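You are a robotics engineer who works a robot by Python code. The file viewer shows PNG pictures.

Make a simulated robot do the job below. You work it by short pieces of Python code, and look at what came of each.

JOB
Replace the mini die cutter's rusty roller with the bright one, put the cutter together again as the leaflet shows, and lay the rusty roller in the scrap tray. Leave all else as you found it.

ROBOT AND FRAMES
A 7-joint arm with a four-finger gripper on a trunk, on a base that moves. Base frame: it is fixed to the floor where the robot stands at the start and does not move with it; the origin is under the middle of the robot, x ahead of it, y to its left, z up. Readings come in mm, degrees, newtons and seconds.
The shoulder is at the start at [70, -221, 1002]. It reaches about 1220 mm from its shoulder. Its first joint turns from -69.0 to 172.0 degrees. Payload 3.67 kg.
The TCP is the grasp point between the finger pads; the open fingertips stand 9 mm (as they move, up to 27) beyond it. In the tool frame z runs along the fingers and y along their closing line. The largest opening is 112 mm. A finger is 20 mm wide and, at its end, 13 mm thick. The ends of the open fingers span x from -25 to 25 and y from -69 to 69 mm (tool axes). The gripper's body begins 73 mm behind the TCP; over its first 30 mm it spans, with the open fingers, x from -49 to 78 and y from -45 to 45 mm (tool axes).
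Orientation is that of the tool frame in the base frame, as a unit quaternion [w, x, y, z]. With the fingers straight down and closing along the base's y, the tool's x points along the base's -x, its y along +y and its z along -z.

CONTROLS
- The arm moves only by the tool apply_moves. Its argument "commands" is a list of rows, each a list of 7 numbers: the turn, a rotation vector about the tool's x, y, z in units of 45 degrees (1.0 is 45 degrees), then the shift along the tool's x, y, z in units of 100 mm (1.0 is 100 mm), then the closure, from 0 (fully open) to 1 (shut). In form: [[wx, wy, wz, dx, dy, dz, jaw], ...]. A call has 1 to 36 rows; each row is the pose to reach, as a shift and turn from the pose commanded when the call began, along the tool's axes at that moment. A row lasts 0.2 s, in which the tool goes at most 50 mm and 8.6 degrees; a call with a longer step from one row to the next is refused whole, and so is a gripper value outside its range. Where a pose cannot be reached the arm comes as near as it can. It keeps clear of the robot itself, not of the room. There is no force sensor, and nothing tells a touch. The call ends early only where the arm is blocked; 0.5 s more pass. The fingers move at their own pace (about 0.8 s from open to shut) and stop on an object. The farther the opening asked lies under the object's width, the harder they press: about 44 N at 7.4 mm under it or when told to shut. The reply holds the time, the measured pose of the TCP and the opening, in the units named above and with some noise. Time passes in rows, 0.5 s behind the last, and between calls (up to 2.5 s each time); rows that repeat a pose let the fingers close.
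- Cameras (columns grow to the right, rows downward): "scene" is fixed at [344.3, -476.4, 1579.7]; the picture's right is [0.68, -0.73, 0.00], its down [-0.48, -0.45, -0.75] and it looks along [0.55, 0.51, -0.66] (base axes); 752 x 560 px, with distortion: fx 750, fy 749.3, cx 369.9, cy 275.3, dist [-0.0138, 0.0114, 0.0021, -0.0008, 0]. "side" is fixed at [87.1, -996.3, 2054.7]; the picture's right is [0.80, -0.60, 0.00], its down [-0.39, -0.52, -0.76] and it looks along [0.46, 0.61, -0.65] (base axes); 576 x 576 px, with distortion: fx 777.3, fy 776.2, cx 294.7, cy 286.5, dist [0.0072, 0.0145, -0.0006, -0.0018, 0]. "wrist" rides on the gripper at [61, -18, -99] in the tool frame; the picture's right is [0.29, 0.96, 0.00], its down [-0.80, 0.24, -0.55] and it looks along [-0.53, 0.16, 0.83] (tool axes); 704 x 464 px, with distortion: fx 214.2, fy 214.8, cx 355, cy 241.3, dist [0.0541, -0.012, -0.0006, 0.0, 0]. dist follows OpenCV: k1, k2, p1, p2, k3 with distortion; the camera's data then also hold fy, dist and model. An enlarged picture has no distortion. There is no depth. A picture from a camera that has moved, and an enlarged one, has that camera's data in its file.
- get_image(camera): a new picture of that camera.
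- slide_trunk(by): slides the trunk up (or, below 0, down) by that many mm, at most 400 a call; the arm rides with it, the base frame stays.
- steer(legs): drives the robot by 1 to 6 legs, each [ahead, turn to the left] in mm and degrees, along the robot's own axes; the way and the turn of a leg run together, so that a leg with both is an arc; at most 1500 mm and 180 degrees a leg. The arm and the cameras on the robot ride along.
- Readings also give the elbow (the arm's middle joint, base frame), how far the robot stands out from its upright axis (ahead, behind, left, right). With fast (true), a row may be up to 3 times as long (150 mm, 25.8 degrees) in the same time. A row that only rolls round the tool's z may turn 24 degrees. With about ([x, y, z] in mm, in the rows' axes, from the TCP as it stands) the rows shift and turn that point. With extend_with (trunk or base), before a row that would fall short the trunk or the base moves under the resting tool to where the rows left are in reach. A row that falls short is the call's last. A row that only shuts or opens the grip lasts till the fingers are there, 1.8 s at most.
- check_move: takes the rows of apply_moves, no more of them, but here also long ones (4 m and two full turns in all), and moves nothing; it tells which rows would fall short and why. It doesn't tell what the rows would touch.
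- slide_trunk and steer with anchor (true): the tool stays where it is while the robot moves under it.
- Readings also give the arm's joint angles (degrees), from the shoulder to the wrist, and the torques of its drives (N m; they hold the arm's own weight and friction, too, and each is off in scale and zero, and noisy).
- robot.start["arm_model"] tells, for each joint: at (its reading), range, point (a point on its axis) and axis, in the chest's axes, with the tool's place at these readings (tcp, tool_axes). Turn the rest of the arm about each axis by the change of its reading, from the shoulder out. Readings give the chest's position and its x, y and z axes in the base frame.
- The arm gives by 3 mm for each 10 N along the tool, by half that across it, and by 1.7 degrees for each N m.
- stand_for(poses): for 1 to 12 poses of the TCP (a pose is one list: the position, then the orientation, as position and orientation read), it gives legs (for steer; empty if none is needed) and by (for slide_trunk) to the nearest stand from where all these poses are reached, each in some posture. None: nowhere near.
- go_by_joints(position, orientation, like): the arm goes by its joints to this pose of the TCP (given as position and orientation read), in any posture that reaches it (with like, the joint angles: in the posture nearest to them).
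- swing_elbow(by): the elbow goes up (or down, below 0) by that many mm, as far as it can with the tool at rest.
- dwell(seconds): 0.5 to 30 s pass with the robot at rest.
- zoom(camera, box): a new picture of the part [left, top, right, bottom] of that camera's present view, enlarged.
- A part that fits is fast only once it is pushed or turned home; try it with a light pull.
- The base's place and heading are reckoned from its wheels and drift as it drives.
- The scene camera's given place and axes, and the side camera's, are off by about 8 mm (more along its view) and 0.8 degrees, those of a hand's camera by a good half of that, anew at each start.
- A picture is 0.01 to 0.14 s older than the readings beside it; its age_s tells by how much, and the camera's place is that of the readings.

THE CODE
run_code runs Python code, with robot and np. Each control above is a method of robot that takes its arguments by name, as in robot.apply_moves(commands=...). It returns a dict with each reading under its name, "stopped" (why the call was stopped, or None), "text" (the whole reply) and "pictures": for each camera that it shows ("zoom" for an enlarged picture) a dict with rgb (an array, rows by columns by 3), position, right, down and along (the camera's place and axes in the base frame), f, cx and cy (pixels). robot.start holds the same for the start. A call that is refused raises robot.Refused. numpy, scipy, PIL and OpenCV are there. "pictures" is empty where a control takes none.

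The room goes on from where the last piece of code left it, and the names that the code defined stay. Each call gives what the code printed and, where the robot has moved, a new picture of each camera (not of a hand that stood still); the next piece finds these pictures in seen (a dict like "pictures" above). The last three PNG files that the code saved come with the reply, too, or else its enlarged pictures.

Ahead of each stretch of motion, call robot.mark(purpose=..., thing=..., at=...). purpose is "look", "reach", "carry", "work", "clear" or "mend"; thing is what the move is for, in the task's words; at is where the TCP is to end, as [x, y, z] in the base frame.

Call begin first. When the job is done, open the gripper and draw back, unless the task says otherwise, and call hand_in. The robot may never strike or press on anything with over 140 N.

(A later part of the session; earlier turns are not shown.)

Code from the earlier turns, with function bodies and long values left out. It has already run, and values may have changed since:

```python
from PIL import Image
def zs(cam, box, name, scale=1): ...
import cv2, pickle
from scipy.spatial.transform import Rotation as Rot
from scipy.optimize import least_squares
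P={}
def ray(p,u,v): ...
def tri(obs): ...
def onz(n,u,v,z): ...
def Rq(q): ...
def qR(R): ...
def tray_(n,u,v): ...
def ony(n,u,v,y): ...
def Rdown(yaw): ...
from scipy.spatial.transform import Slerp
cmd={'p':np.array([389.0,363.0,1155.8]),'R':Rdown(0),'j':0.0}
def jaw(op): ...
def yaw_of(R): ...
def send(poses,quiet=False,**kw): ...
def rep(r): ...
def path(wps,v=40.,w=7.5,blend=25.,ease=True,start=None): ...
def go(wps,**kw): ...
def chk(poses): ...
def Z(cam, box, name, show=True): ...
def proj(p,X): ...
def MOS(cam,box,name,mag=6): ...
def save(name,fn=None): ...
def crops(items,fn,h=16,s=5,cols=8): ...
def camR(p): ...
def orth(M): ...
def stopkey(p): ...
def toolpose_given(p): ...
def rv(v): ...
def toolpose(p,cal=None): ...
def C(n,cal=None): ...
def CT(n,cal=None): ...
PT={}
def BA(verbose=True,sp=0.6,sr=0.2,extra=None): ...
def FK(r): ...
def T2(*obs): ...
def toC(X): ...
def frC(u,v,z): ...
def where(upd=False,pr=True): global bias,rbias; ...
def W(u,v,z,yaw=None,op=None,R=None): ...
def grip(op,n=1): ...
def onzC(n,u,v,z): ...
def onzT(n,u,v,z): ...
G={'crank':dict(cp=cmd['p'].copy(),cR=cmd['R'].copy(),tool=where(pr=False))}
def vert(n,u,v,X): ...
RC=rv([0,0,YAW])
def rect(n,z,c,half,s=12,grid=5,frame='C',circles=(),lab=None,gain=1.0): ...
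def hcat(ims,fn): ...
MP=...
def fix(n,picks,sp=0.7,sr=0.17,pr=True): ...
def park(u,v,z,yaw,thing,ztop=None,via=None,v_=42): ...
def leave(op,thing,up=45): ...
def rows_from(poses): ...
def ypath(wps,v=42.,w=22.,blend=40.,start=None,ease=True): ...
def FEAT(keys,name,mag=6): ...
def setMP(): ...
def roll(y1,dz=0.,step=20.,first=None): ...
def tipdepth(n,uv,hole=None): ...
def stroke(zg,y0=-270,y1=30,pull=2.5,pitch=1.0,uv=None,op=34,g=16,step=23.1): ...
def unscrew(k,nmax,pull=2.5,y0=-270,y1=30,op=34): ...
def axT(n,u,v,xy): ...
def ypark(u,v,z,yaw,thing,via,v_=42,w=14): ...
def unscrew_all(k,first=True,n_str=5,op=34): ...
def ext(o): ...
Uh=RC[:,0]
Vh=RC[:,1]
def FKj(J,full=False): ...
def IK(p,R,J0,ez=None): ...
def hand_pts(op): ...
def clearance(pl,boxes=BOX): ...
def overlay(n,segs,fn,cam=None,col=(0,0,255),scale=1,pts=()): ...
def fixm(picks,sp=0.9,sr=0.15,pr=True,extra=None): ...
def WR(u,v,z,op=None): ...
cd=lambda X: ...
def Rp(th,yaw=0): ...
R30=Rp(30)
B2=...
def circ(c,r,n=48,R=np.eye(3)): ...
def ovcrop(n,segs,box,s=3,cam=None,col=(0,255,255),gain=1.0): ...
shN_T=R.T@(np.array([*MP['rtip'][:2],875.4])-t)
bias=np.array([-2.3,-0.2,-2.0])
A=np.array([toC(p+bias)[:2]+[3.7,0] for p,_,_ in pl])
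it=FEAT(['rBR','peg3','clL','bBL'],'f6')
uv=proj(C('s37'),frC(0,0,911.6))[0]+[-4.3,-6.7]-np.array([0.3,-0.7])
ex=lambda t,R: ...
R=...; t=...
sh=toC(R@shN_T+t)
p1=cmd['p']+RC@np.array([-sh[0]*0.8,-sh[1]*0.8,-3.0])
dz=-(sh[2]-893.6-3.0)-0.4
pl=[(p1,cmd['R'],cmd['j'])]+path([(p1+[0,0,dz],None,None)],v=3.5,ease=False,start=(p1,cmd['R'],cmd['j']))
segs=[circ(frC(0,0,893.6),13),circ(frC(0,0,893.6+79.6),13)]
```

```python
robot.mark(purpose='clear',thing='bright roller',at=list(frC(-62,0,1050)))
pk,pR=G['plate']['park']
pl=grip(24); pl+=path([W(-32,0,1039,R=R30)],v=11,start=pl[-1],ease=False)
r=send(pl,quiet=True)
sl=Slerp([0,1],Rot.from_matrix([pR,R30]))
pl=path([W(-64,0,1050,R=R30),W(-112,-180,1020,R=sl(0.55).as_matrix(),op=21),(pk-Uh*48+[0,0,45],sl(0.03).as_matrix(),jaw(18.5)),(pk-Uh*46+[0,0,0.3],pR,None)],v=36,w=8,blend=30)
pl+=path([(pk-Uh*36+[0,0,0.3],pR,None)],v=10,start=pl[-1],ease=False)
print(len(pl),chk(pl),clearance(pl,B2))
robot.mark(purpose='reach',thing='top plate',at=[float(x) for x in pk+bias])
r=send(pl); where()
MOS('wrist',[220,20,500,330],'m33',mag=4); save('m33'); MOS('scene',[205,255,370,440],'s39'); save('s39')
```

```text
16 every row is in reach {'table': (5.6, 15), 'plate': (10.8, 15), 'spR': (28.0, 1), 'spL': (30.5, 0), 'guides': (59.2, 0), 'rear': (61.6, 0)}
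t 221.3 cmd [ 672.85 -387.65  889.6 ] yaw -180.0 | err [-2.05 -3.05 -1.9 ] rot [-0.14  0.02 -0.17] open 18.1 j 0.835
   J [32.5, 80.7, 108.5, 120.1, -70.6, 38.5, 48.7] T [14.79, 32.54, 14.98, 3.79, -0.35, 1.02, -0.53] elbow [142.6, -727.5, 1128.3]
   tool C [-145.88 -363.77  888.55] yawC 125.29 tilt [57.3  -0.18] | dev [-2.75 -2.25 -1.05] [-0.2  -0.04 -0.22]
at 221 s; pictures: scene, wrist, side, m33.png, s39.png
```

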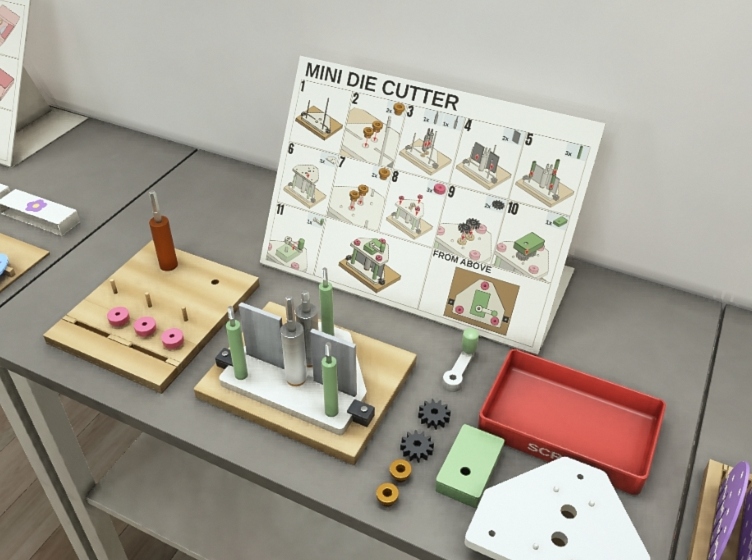

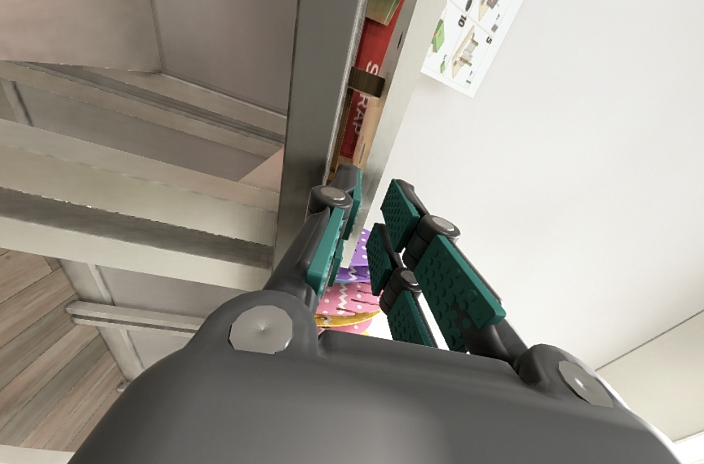

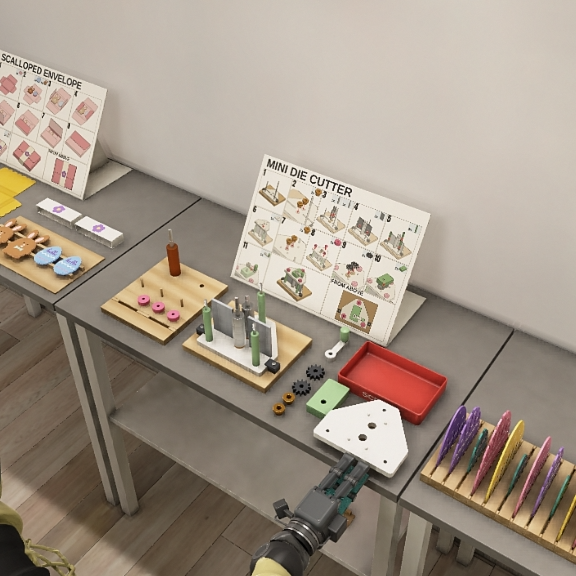

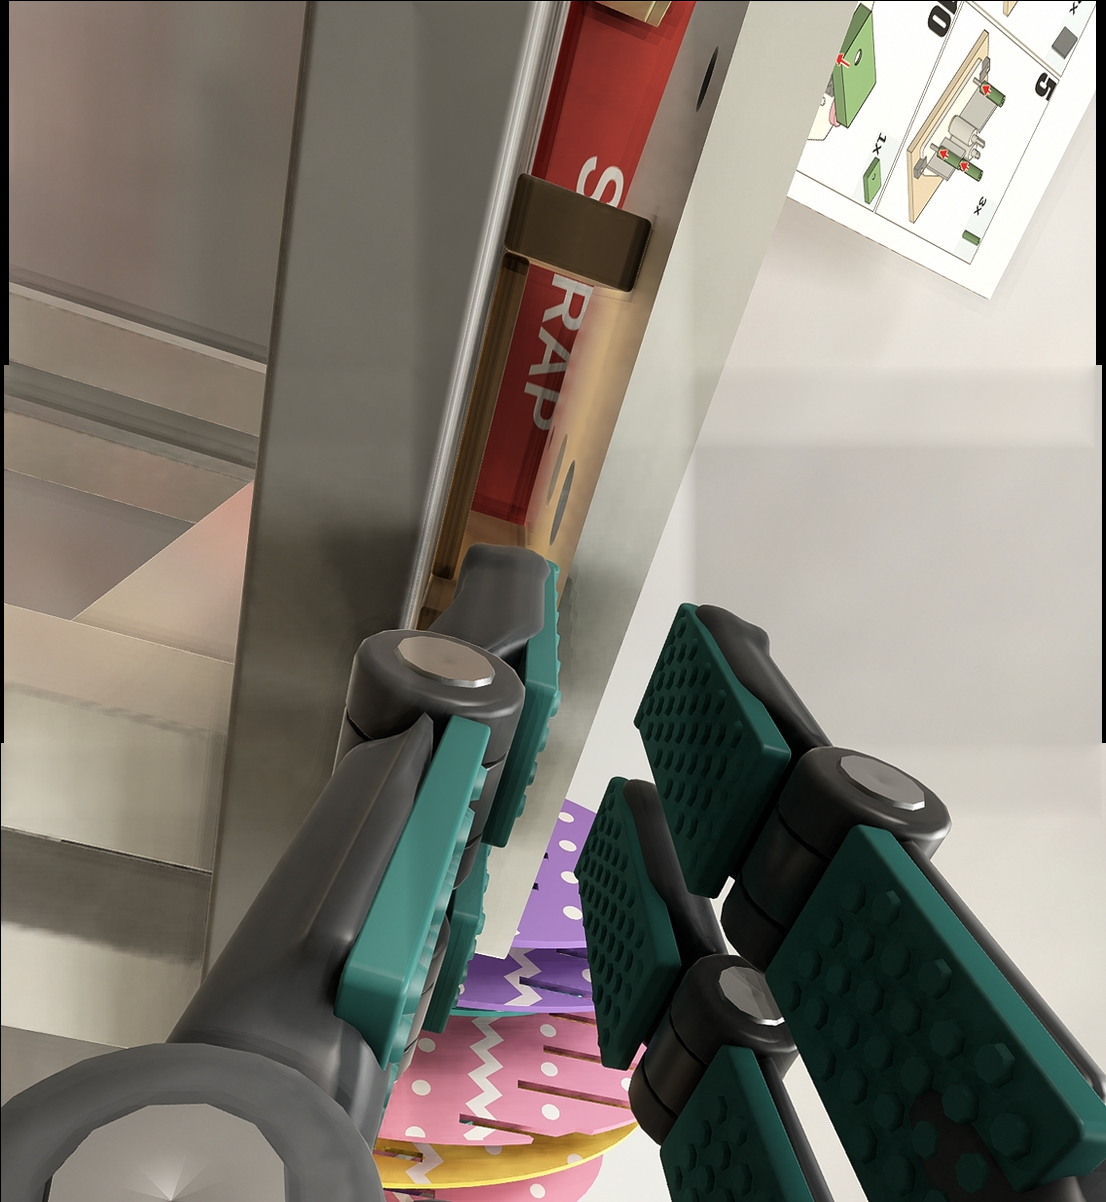

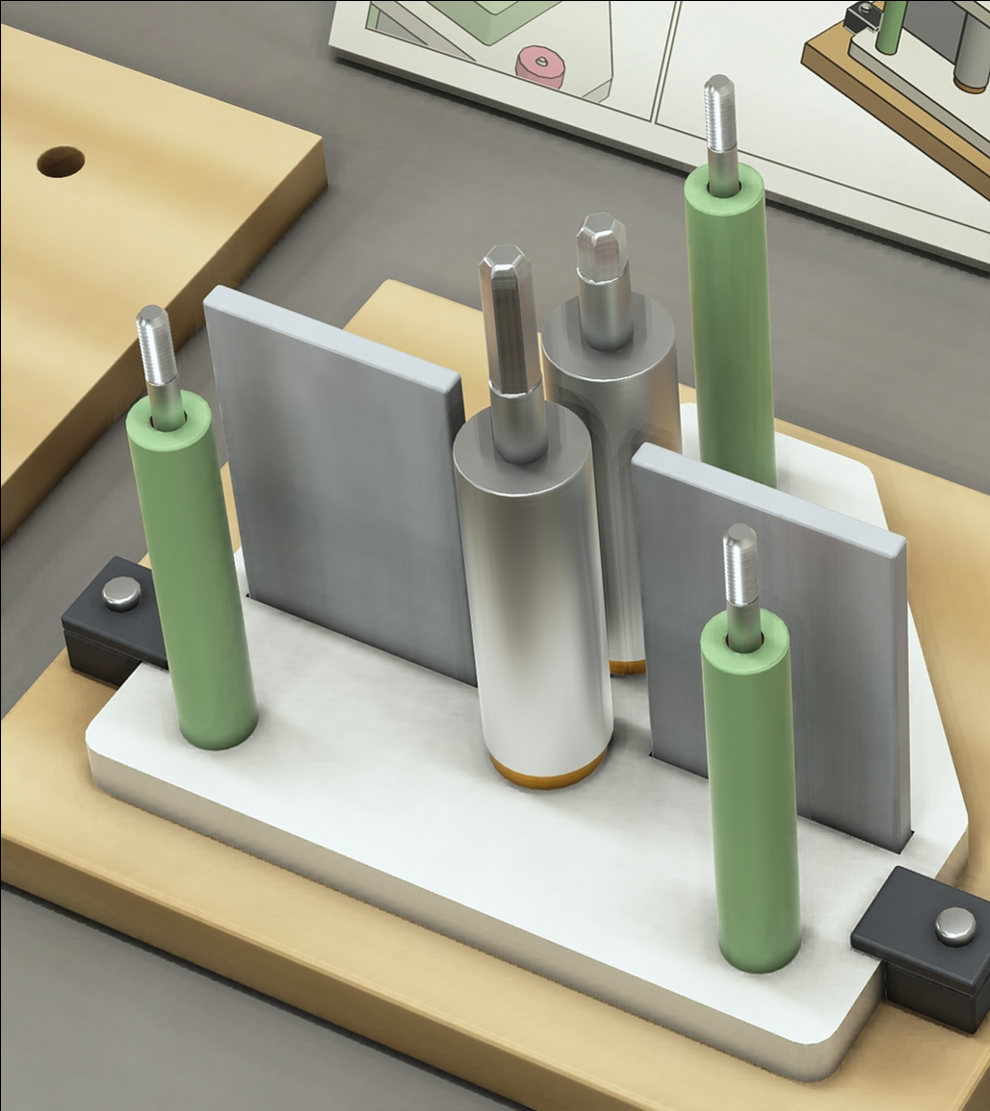

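```python
pk26=[(681,224),(655,313),(508,160),(488,257),(495,1113),(428,1102)]
pk33=[(652,222),(632,292),(521,173),(505,248),(506,959)]
crops([('a','m26')+p for p in pk26]+[('b','m33')+p for p in pk33]+[('h','m33',707,79),('h','m26',758,30)],'a.png',h=20,s=4,cols=7)
Xs=[onzT('m26',*p,32) for p in pk26[:4]]+[onzT('m26',*pk26[4],4.5)]
print(Xs)
def f(x): return np.concatenate([(proj(CT('m33'),(np.array(Xs)-x[:3])@rv(x[3:]))-pk33).ravel(),x[3:]/0.1])
s=least_squares(f,[0,0,-36,0,0,0]); print(s.x,s.fun.round(1))
```

```text
[array([66.1 , -6.64, 32.  ]), array([56.69, -6.37, 32.  ]), array([ 65.94, -28.26,  32.  ]), array([ 56.29, -28.11,  32.  ]), array([-64.39,   6.27,   4.5 ])]
[ -2.01  -0.68 -39.37  -0.     0.01  -0.01] [ 0.3  0.4  1.2 -0.7 -0.8  0.7 -0.6 -0.3 -0.1 -0.2 -0.   0.1 -0.1]
at 221 s; pictures: a.png
```

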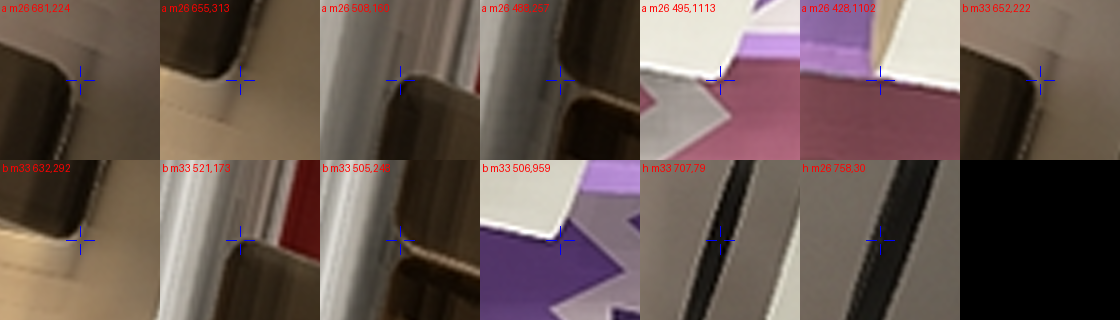

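```python
p1=cmd['p']+Vh*2.4+Uh*9+[0,0,0.3]
pl=[(p1,cmd['R'],cmd['j'])]+path([(p1+Uh*30.0,None,None)],v=10,ease=False,start=(p1,cmd['R'],cmd['j']))
r=send(pl); where()
MOS('wrist',[220,20,500,330],'m34',mag=4)
Image.fromarray(np.hstack([P['m26']['rgb'][:,300:1000],P['m34']['rgb'][:,300:1000]])).save('a.png')
Z('side',[315,410,411,506],'d4')
```

```text
t 222.4 cmd [ 709.3  -373.57  889.9 ] yaw -180.0 | err [-0.4  -0.53 -2.4 ] rot [-0.14  0.02 -0.17] open 18.1 j 0.835
   J [35.8, 76.6, 108.5, 117.2, -66.7, 36.0, 44.9] T [17.01, 31.47, 15.79, 4.24, -0.38, 1.13, -0.53] elbow [170.0, -718.0, 1104.9]
   tool C [-104.85 -358.98  888.21] yawC 75.61 tilt [57.3  -0.06] | dev [-1.55  0.63 -1.69] [-0.25 -0.06 -0.1 ]
at 222 s; pictures: scene, wrist, side, a.png, d4.png
```

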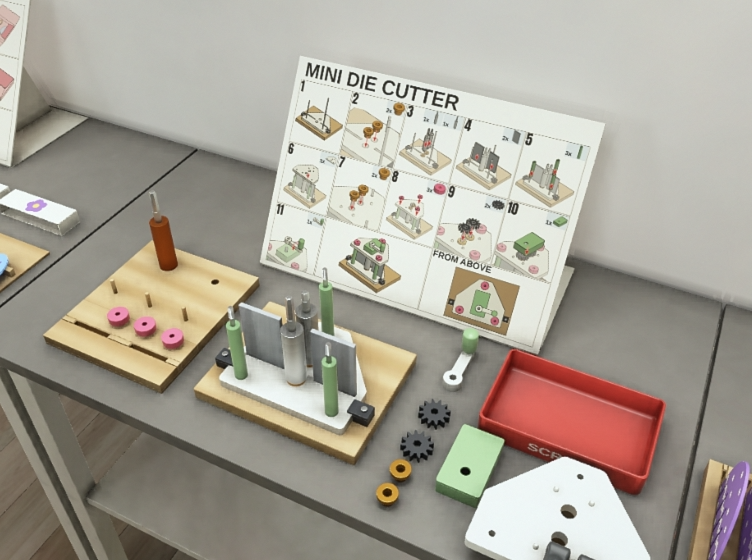

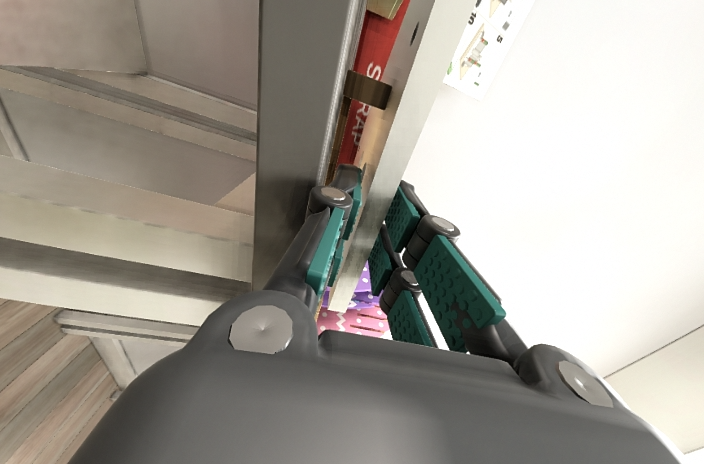

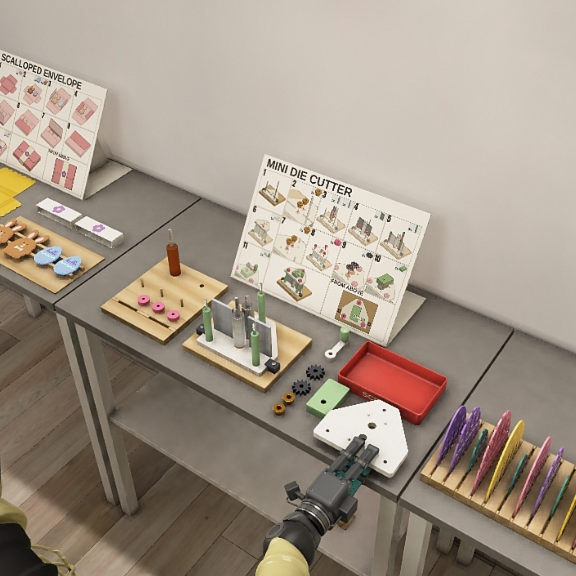

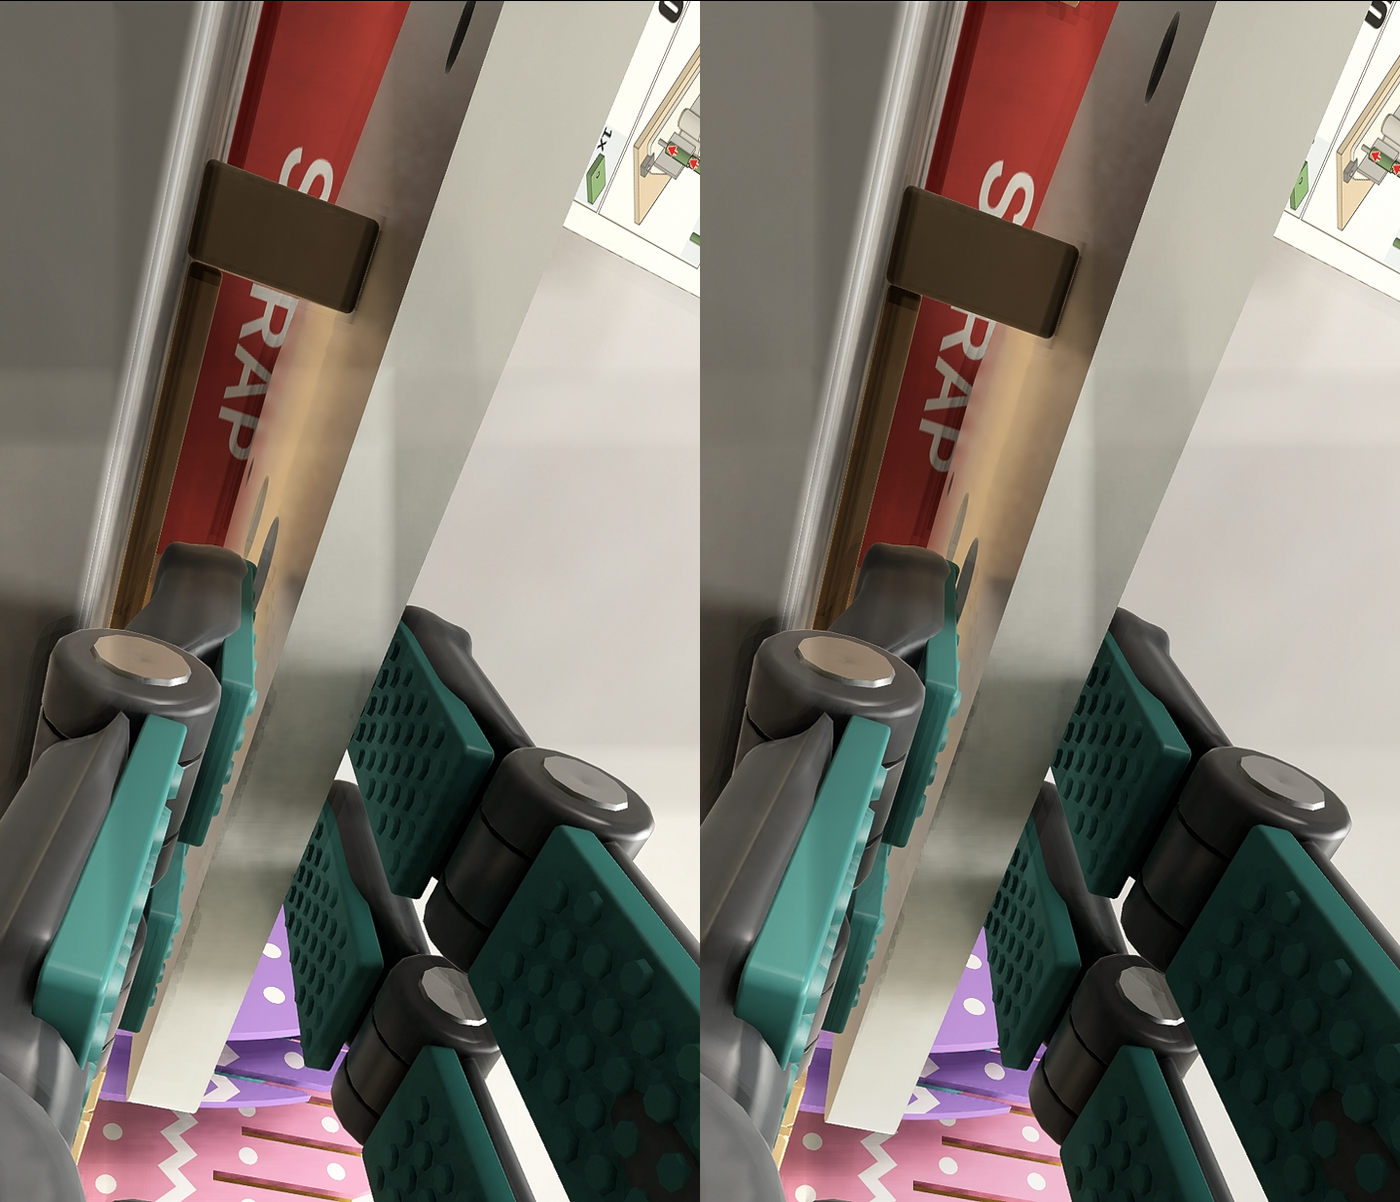

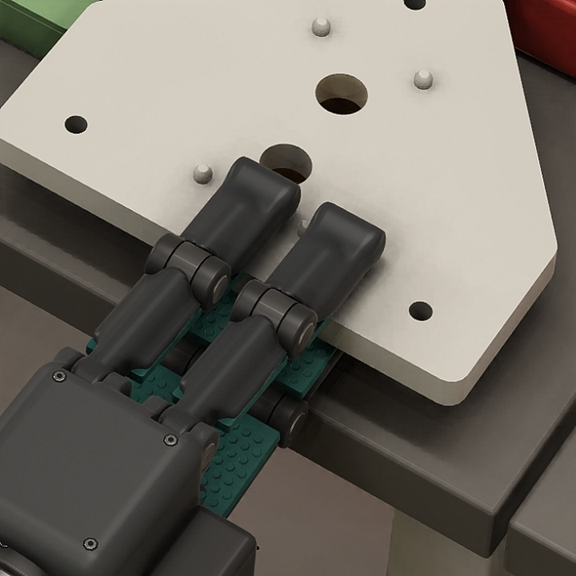

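```python
def match(n1,n2,pts,h=14,sr=45):
    g1=cv2.cvtColor(P[n1]['rgb'],cv2.COLOR_RGB2GRAY).astype(np.float32); g2=cv2.cvtColor(P[n2]['rgb'],cv2.COLOR_RGB2GRAY).astype(np.float32); out=[]
    for u,v in pts:
        u,v=int(round(u)),int(round(v)); T=g1[v-h:v+h+1,u-h:u+h+1]
        u2=int(round(u+P[n2]['cx']-P[n1]['cx'])); v2=int(round(v+P[n2]['cy']-P[n1]['cy']))
        x0,y0=max(0,u2-h-sr),max(0,v2-h-sr); S=g2[y0:v2+h+sr+1,x0:u2+h+sr+1]
        m=cv2.matchTemplate(S,T,cv2.TM_CCOEFF_NORMED); _,mx,_,(i,j)=cv2.minMaxLoc(m)
        sub=lambda a,b,c:0.5*(a-c)/(a-2*b+c) if (a-2*b+c)!=0 else 0
        di=sub(*m[j,i-1:i+2]) if 0<i<m.shape[1]-1 else 0; dj=sub(*m[j-1:j+2,i]) if 0<j<m.shape[0]-1 else 0
        out.append((x0+i+di+h,y0+j+dj+h,mx))
    return np.array(out)
mm=match('m26','m34',pk26[:5]); print(mm)
def f(x): return np.concatenate([(proj(CT('m34'),(np.array(Xs)-x[:3])@rv(x[3:]))-mm[:,:2]).ravel(),x[3:]/0.1])
s=least_squares(f,np.zeros(6)); print(s.x,s.fun.round(1))
```

```text
[[ 680.71  250.02    0.99]
 [ 654.59  338.02    0.99]
 [ 506.23  186.49    0.98]
 [ 486.29  281.28    0.96]
 [ 498.18 1125.13    0.8 ]]
[ 2.45 -0.83  0.8  -0.05 -0.06  0.14] [-1.2 -0.7 -0.7 -1.4  1.3  0.6  1.6  0.9 -1.5  0.8 -0.5 -0.6  1.4]
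at 222 s; pictures: none, as the robot has not moved
```

```python
r=send(grip(0)); assert 11<r['opening']<13
robot.mark(purpose='carry',thing='top plate',at=list(frC(-40,-17,981)))
bias=np.array([-1.5,0.0,-2.3])
ref=G['plate']['cp']+Vh*2.45+Uh*0.8
pl=path([(cmd['p']+[0,0,10],None,None)],v=5,ease=False)
pl+=path([(cmd['p']+[0,0,80],None,None),WR(-100,-340,1040),WR(-48,-110,1052),(ref+[0,0,68],None,None),(ref+[0,0,54],None,None)],v=32,blend=30,start=pl[-1])
print(len(pl),chk(pl))
r=send(pl); where()
MOS('scene',[195,215,370,385],'s40'); save('s40'); MOS('wrist',[250,20,500,330],'m35',mag=4); save('m35')
```

```text
t 222.9 cmd [ 709.3  -373.57  889.9 ] yaw -180.0 | err [-0.9  -0.33 -2.  ] rot [-0.15  0.13 -0.15] open 11.9 j 1.000
   J [35.8, 76.6, 108.4, 117.3, -66.7, 36.0, 44.9] T [17.84, 30.94, 16.7, 3.99, -0.38, 1.11, -0.52] elbow [170.0, -718.0, 1104.9]
19 every row is in reach
t 227.1 cmd [ 666.16  -27.34 1037.39] yaw -180.0 | err [-0.56 -1.66 -2.29] rot [-0.02  0.04 -0.15] open 11.9 j 1.000
   J [50.7, 45.4, 104.3, 135.6, -26.0, 67.3, -8.8] T [27.29, 9.87, 15.44, 7.16, -1.59, -0.62, -0.51] elbow [376.6, -563.8, 979.8]
   tool C [ -39.68  -16.66 1032.89] yawC 158.08 tilt [57.3  -0.06] | dev [ 0.2   0.41 -4.49] [ 0.06 -0.02 -0.1 ]
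at 227 s; pictures: scene, wrist, side, s40.png, m35.png
```

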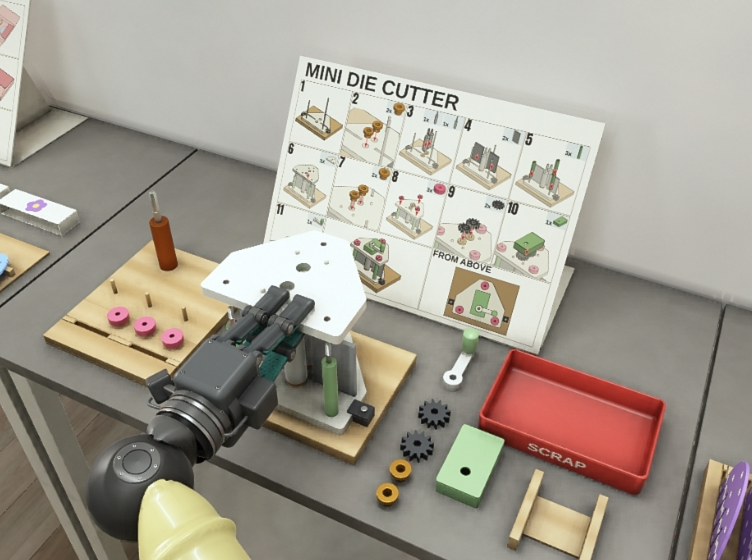

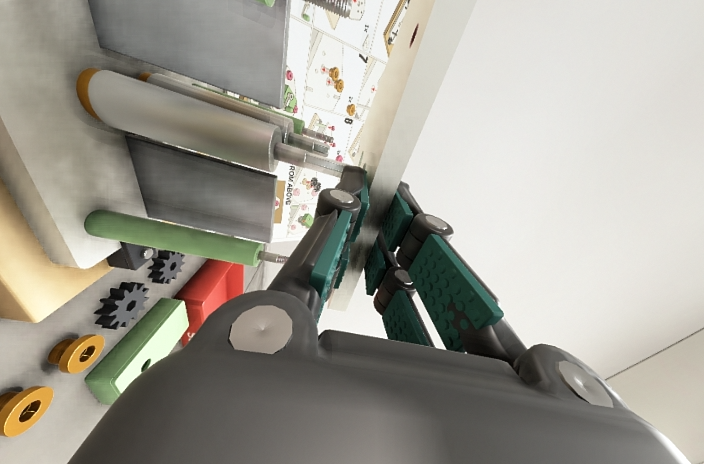

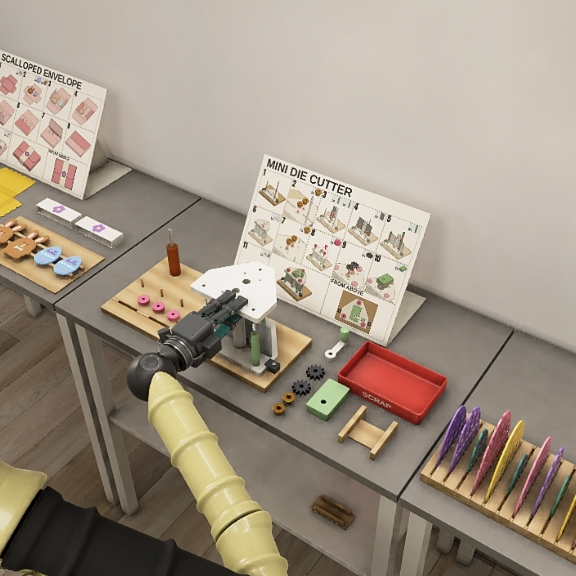

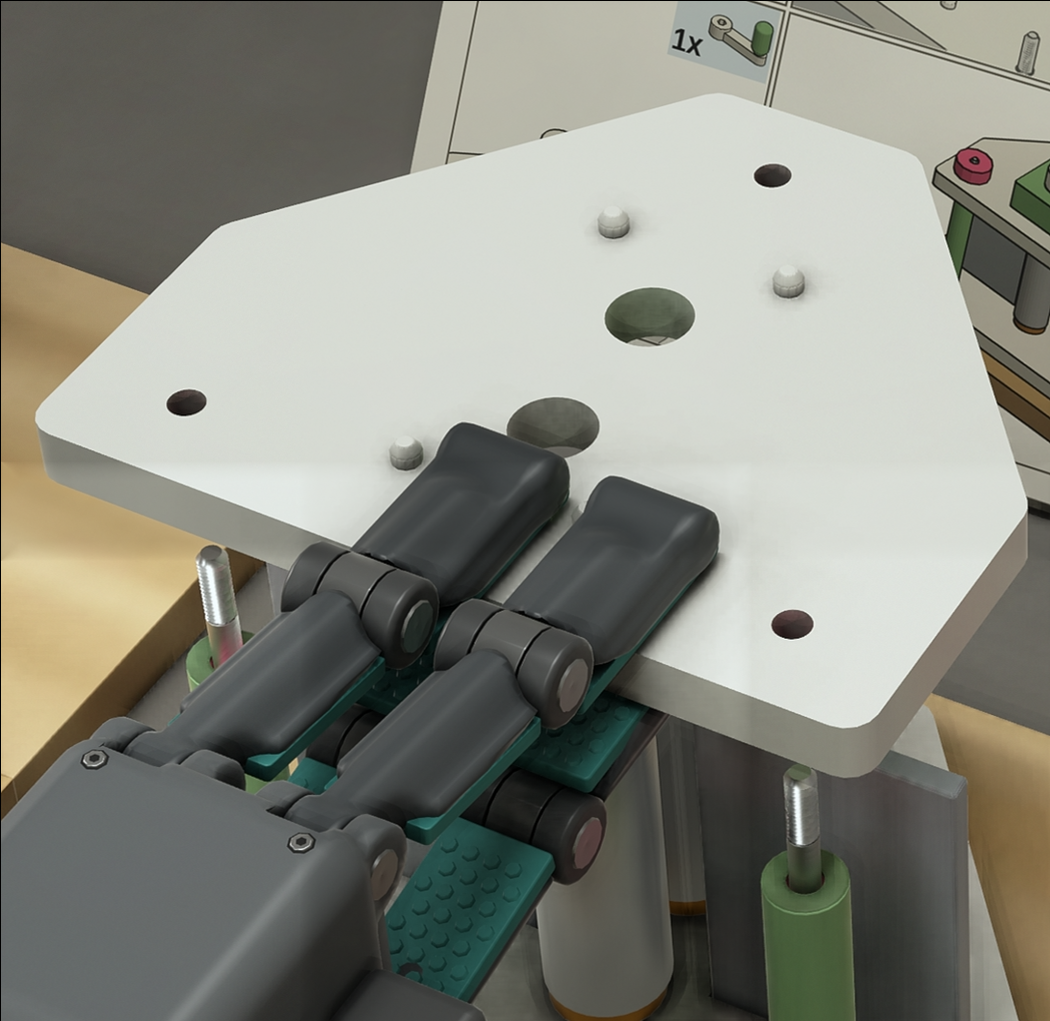

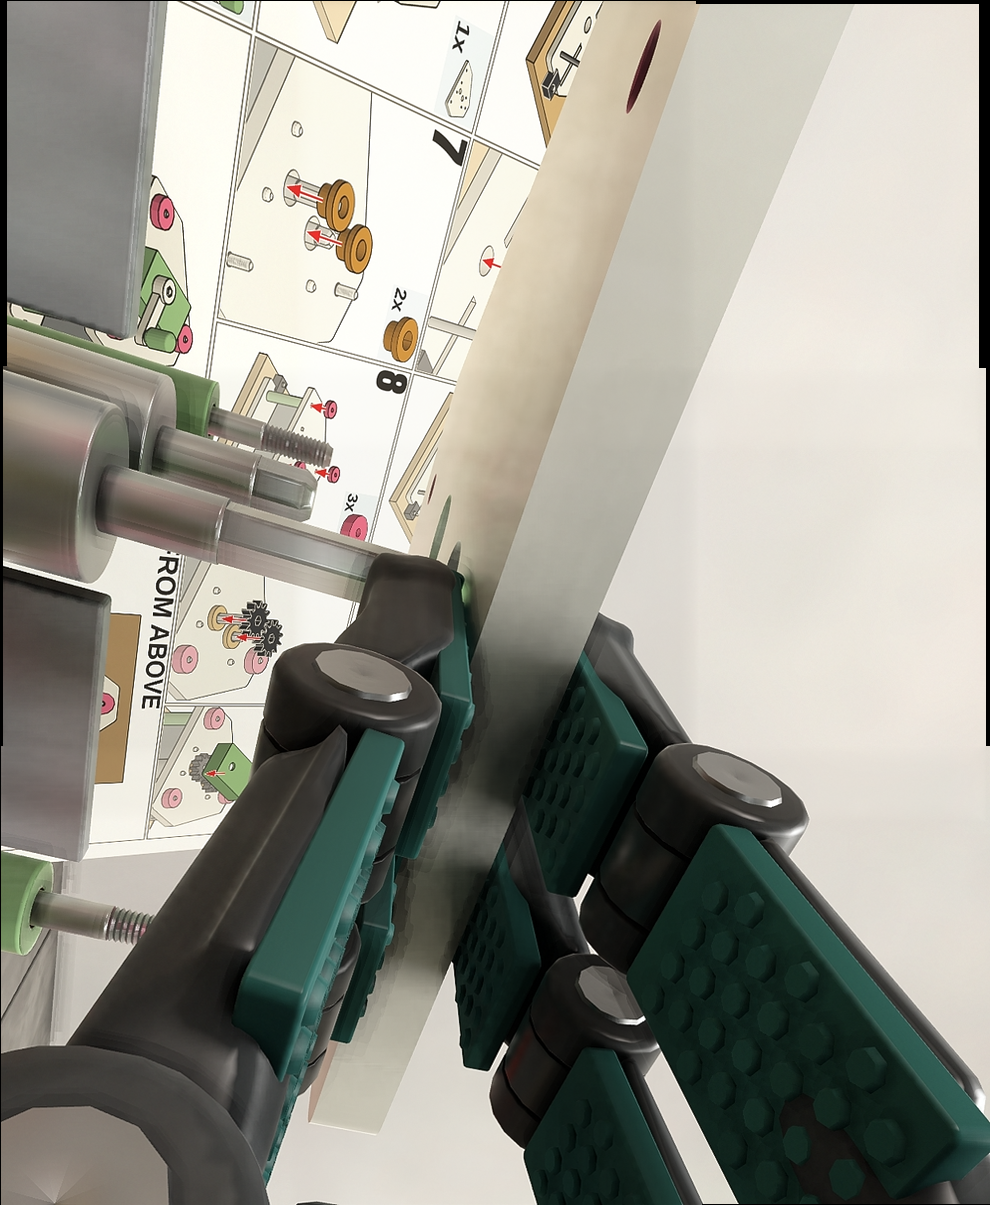

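```python
def holec(n,uv,r=30,thr=None):
    g=cv2.cvtColor(P[n]['rgb'],cv2.COLOR_RGB2GRAY).astype(np.float32); u,v=int(uv[0]),int(uv[1])
    c=cv2.resize(g[v-r:v+r+1,u-r:u+r+1],None,fx=4,fy=4,interpolation=cv2.INTER_CUBIC)
    bg=np.percentile(c,85); m=(c<(thr or bg-55)).astype(np.uint8)
    cs,_=cv2.findContours(m,cv2.RETR_EXTERNAL,cv2.CHAIN_APPROX_NONE); k=max(cs,key=cv2.contourArea)
    (x,y),(a,b),_=cv2.fitEllipse(cv2.convexHull(k))
    return np.array([u-r+(x+0.5)/4-0.5,v-r+(y+0.5)/4-0.5]),max(a,b)/4
PH={'L':(-24,62,0),'R':(-24,-62,0),'B':(79.95,0,0),'r':(33.95,0,0)}
def platepose(n,guess,zprior,sz=0.3,st=0.15):
    obs={k:holec(n,guess[k],55 if k=='r' else 28) for k in guess}
    def f(x):
        Rr=rv(x[3:]); o=[]
        for k,(uv,d) in obs.items(): o+=list((proj(C(n),frC(*(Rr@np.array(PH[k])+x[:3])))[0]-uv)/0.5)
        return o+[(x[2]-zprior)/sz,x[3]/st,x[4]/st]
    s=least_squares(f,[0,0,zprior,0,0,0]); x=s.x
    print(n,'plate top pose',x,'res',s.fun.round(1),'\n  hole offsets',{k:(rv(x[3:])@np.array(PH[k])+x[:3]-PH[k]).round(2) for k in 'LRB'})
    return x
g27={'L':(175,369),'R':(785,587),'B':(764,141),'r':(641,282)}; g40={'L':(186,402),'R':(792,624),'B':(772,175),'r':(650,317)}
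platepose('s27',g27,1047,sz=5,st=2); platepose('s40',g40,1040,sz=5,st=2)
it=FEAT(['nutB','rear','nutL','bFR'],'f7'); print(it); crops(it,'a.png',h=50,s=3,cols=4)
```

```text
s27 plate top pose [   0.86    1.82 1046.56    0.07   -0.03    0.08] res [-0.1  0.  -0.   0.  -0.1  0.   0.2 -0.  -0.1  0.  -0. ] 
  hole offsets {'L': array([   0.77,    1.79, 1046.62]), 'R': array([   0.96,    1.79, 1046.47]), 'B': array([   0.86,    1.94, 1046.61])}
s40 plate top pose [   0.65    0.49 1038.93    0.32   -0.03   -0.  ] res [-0.1  0.  -0.   0.  -0.1  0.1  0.2 -0.1 -0.2  0.2 -0. ] 
  hole offsets {'L': array([   0.65,    0.49, 1039.26]), 'R': array([   0.64,    0.5 , 1038.58]), 'B': array([   0.65,    0.49, 1038.98])}
[('nutB', 'f7_nutB', np.float64(351.0), np.float64(227.0)), ('rear', 'f7_rear', np.float64(351.0), np.float64(227.0)), ('nutL', 'f7_nutL', np.float64(352.0), np.float64(60.0)), ('bFR', 'f7_bFR', np.float64(218.0), np.float64(227.0))]
at 227 s; pictures: a.png
```

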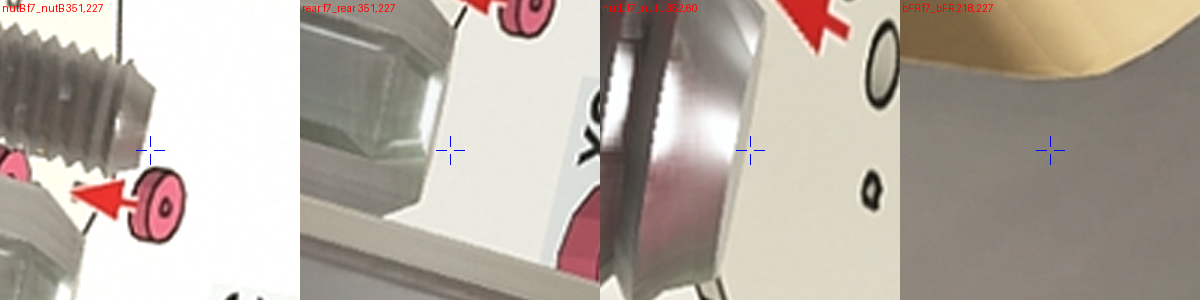

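```python
print(g40, PH)
print({k:toC(v).round(1) for k,v in MP.items()})
MOS('scene',[205,215,400,385],'s41'); save('s41')
robot.get_image(camera='side')
Z('side',[200,150,420,370],'d41')
Z('wrist',[150,30,600,330],'w41')
```

```text
{'L': (186, 402), 'R': (792, 624), 'B': (772, 175), 'r': (650, 317)} {'L': (-24, 62, 0), 'R': (-24, -62, 0), 'B': (79.95, 0, 0), 'r': (33.95, 0, 0)}
{'nutL': array([ -24.,   62., 1003.]), 'nutR': array([ -24.,  -62., 1003.]), 'nutB': array([  80. ,   -0. , 1002.8]), 'tip': array([   0. ,    0. , 1023.2]), 'bFL': array([-59.2, 109. , 876.2]), 'bFR': array([ -59.3, -109.3,  876.4]), 'bBL': array([112.4, 109.1, 875.6]), 'clL': array([ -8.2,  95.9, 896.2]), 'rear': array([  33.9,    0. , 1003.3]), 'rtip': array([ 112.2,  199.9, 1004.7]), 'hole': array([112.4, 279.8, 875.5]), 'rBL': array([147.3, 339.5, 875.5]), 'lBL': array([184.5, 173.4, 867. ]), 'rBR': array([147.2, 150.2, 875.5]), 'peg3': array([ 32.8, 190. , 898.5]), 'rFR': array([-72.8, 150. , 875.1])}
at 227 s; pictures: s41.png, d41.png, w41.png
```

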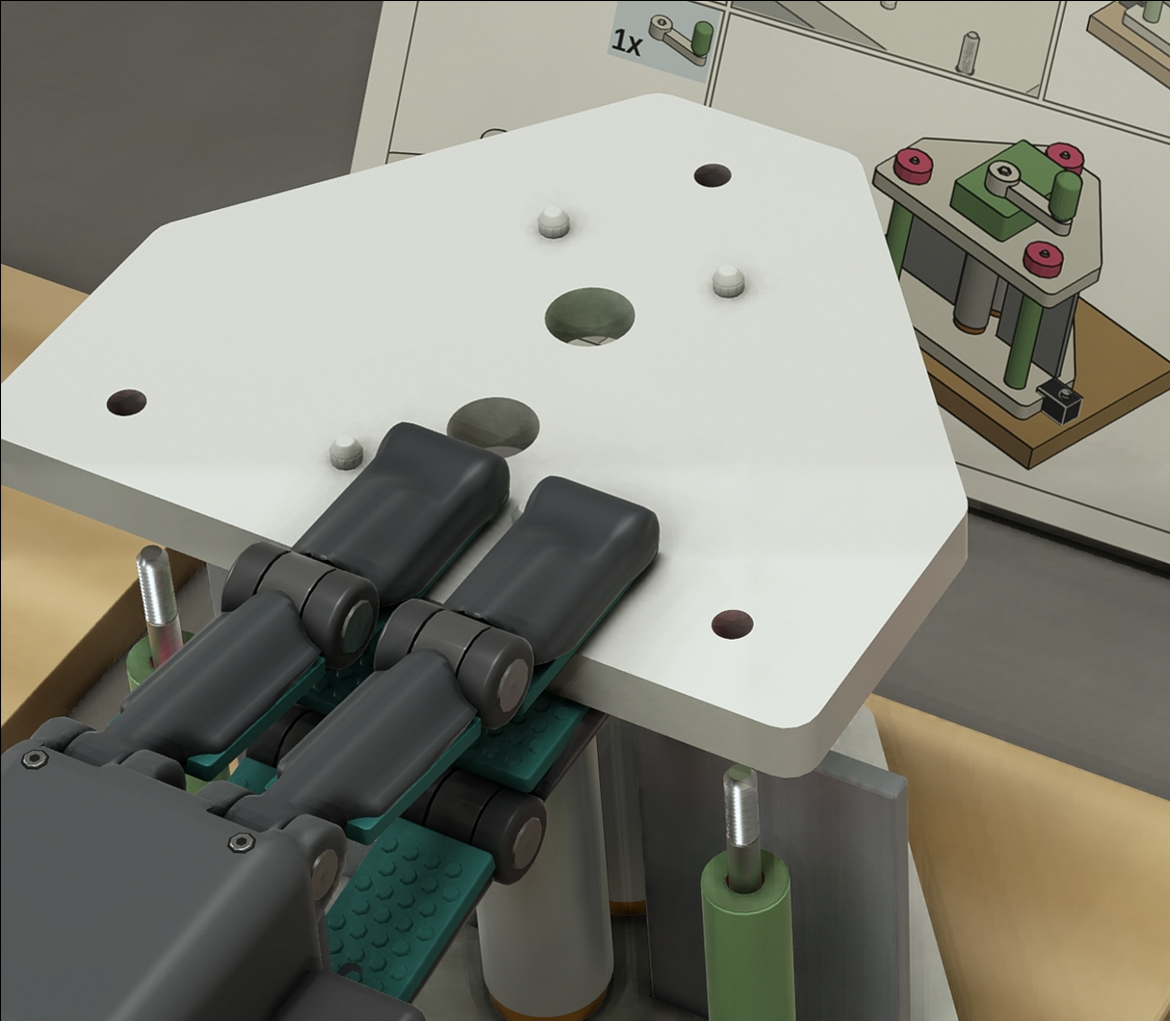

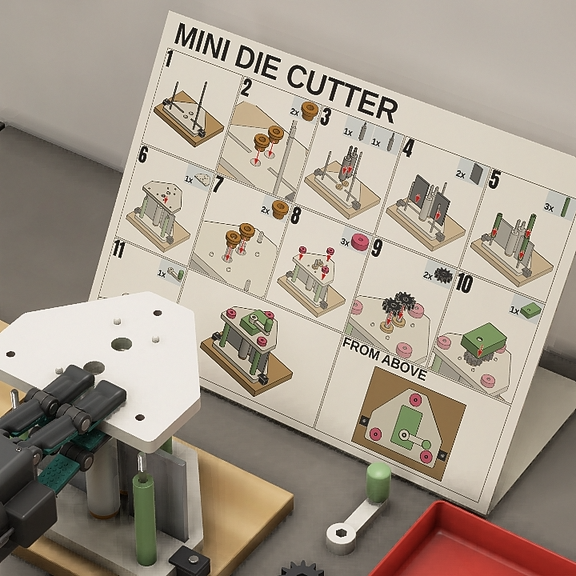

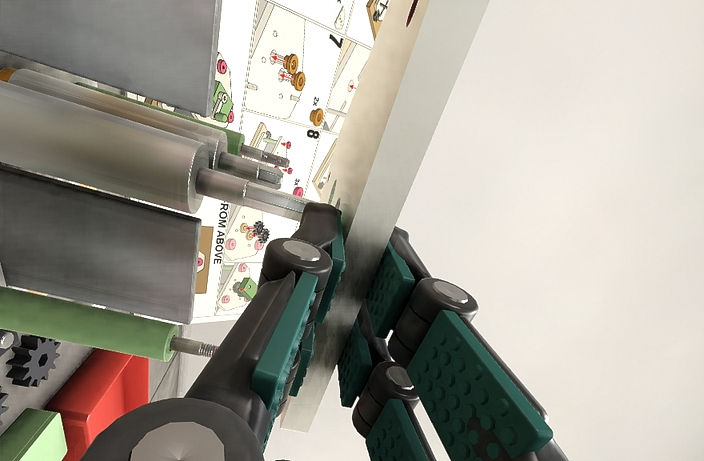

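```python
it=FEAT(['nutL','nutR','nutB','rear','tip'],'f8')
crops(it,'c.png',h=40,s=4,cols=3)
print(it)
print(toC(cmd['p']),toC(G['plate']['cp']))
x=platepose('s40',g40,1040,sz=5,st=2)
```

```text
[('nutL', 'f8_nutL', np.float64(352.0), np.float64(60.0)), ('nutR', 'f8_nutR', np.float64(348.0), np.float64(231.0)), ('nutB', 'f8_nutB', np.float64(351.0), np.float64(227.0)), ('rear', 'f8_rear', np.float64(351.0), np.float64(227.0)), ('tip', 'f8_tip', np.float64(352.0), np.float64(228.0))]
[ -40.    -16.99 1037.39] [-40.8  -19.44 983.39]
s40 plate top pose [   0.65    0.49 1038.93    0.32   -0.03   -0.  ] res [-0.1  0.  -0.   0.  -0.1  0.1  0.2 -0.1 -0.2  0.2 -0. ] 
  hole offsets {'L': array([   0.65,    0.49, 1039.26]), 'R': array([   0.64,    0.5 , 1038.58]), 'B': array([   0.65,    0.49, 1038.98])}
at 227 s; pictures: c.png
```

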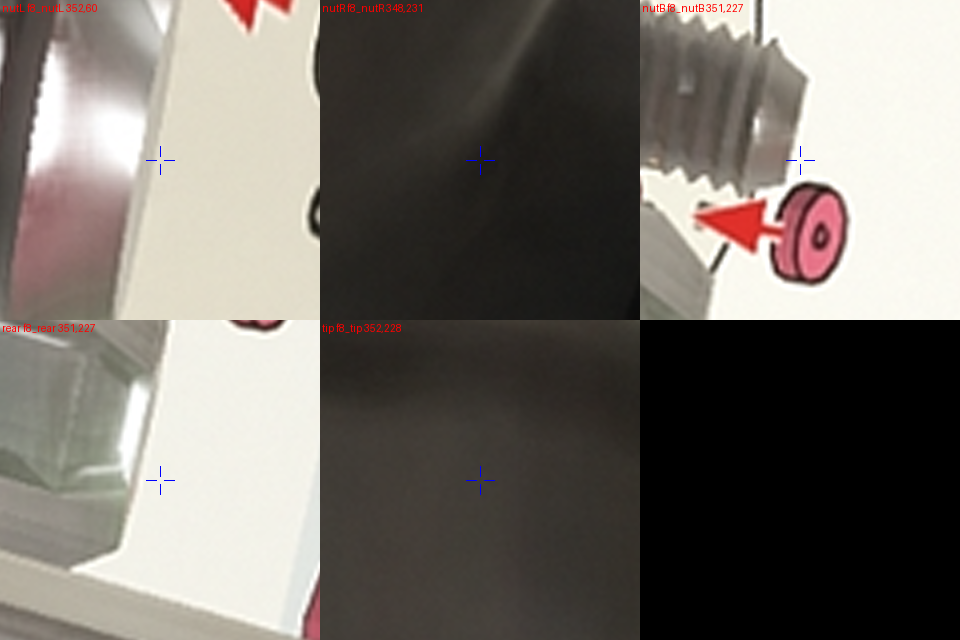

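```python
tgt=cmd['p']-0.3*Uh-0.3*Vh+[0,0,-21]
robot.mark(purpose='carry',thing='top plate',at=[float(x) for x in cmd['p']+[0,0,-54]])
r=send(path([(tgt,None,None)],v=8))
MOS('scene',[205,235,400,395],'s42'); save('s42')
Z('wrist',[180,20,460,300],'w42')
```

```text
t 228.3 cmd [ 665.96  -27.72 1016.39] yaw -180.0 | err [ 0.34  0.22 -0.59] rot [-0.02  0.04 -0.15] open 11.9 j 1.000
   J [49.4, 45.5, 103.1, 134.7, -28.6, 66.6, -7.3] T [26.37, 10.56, 15.56, 7.59, -1.57, -0.52, -0.43] elbow [373.0, -567.4, 975.1]
at 228 s; pictures: scene, wrist, side, s42.png, w42.png
```

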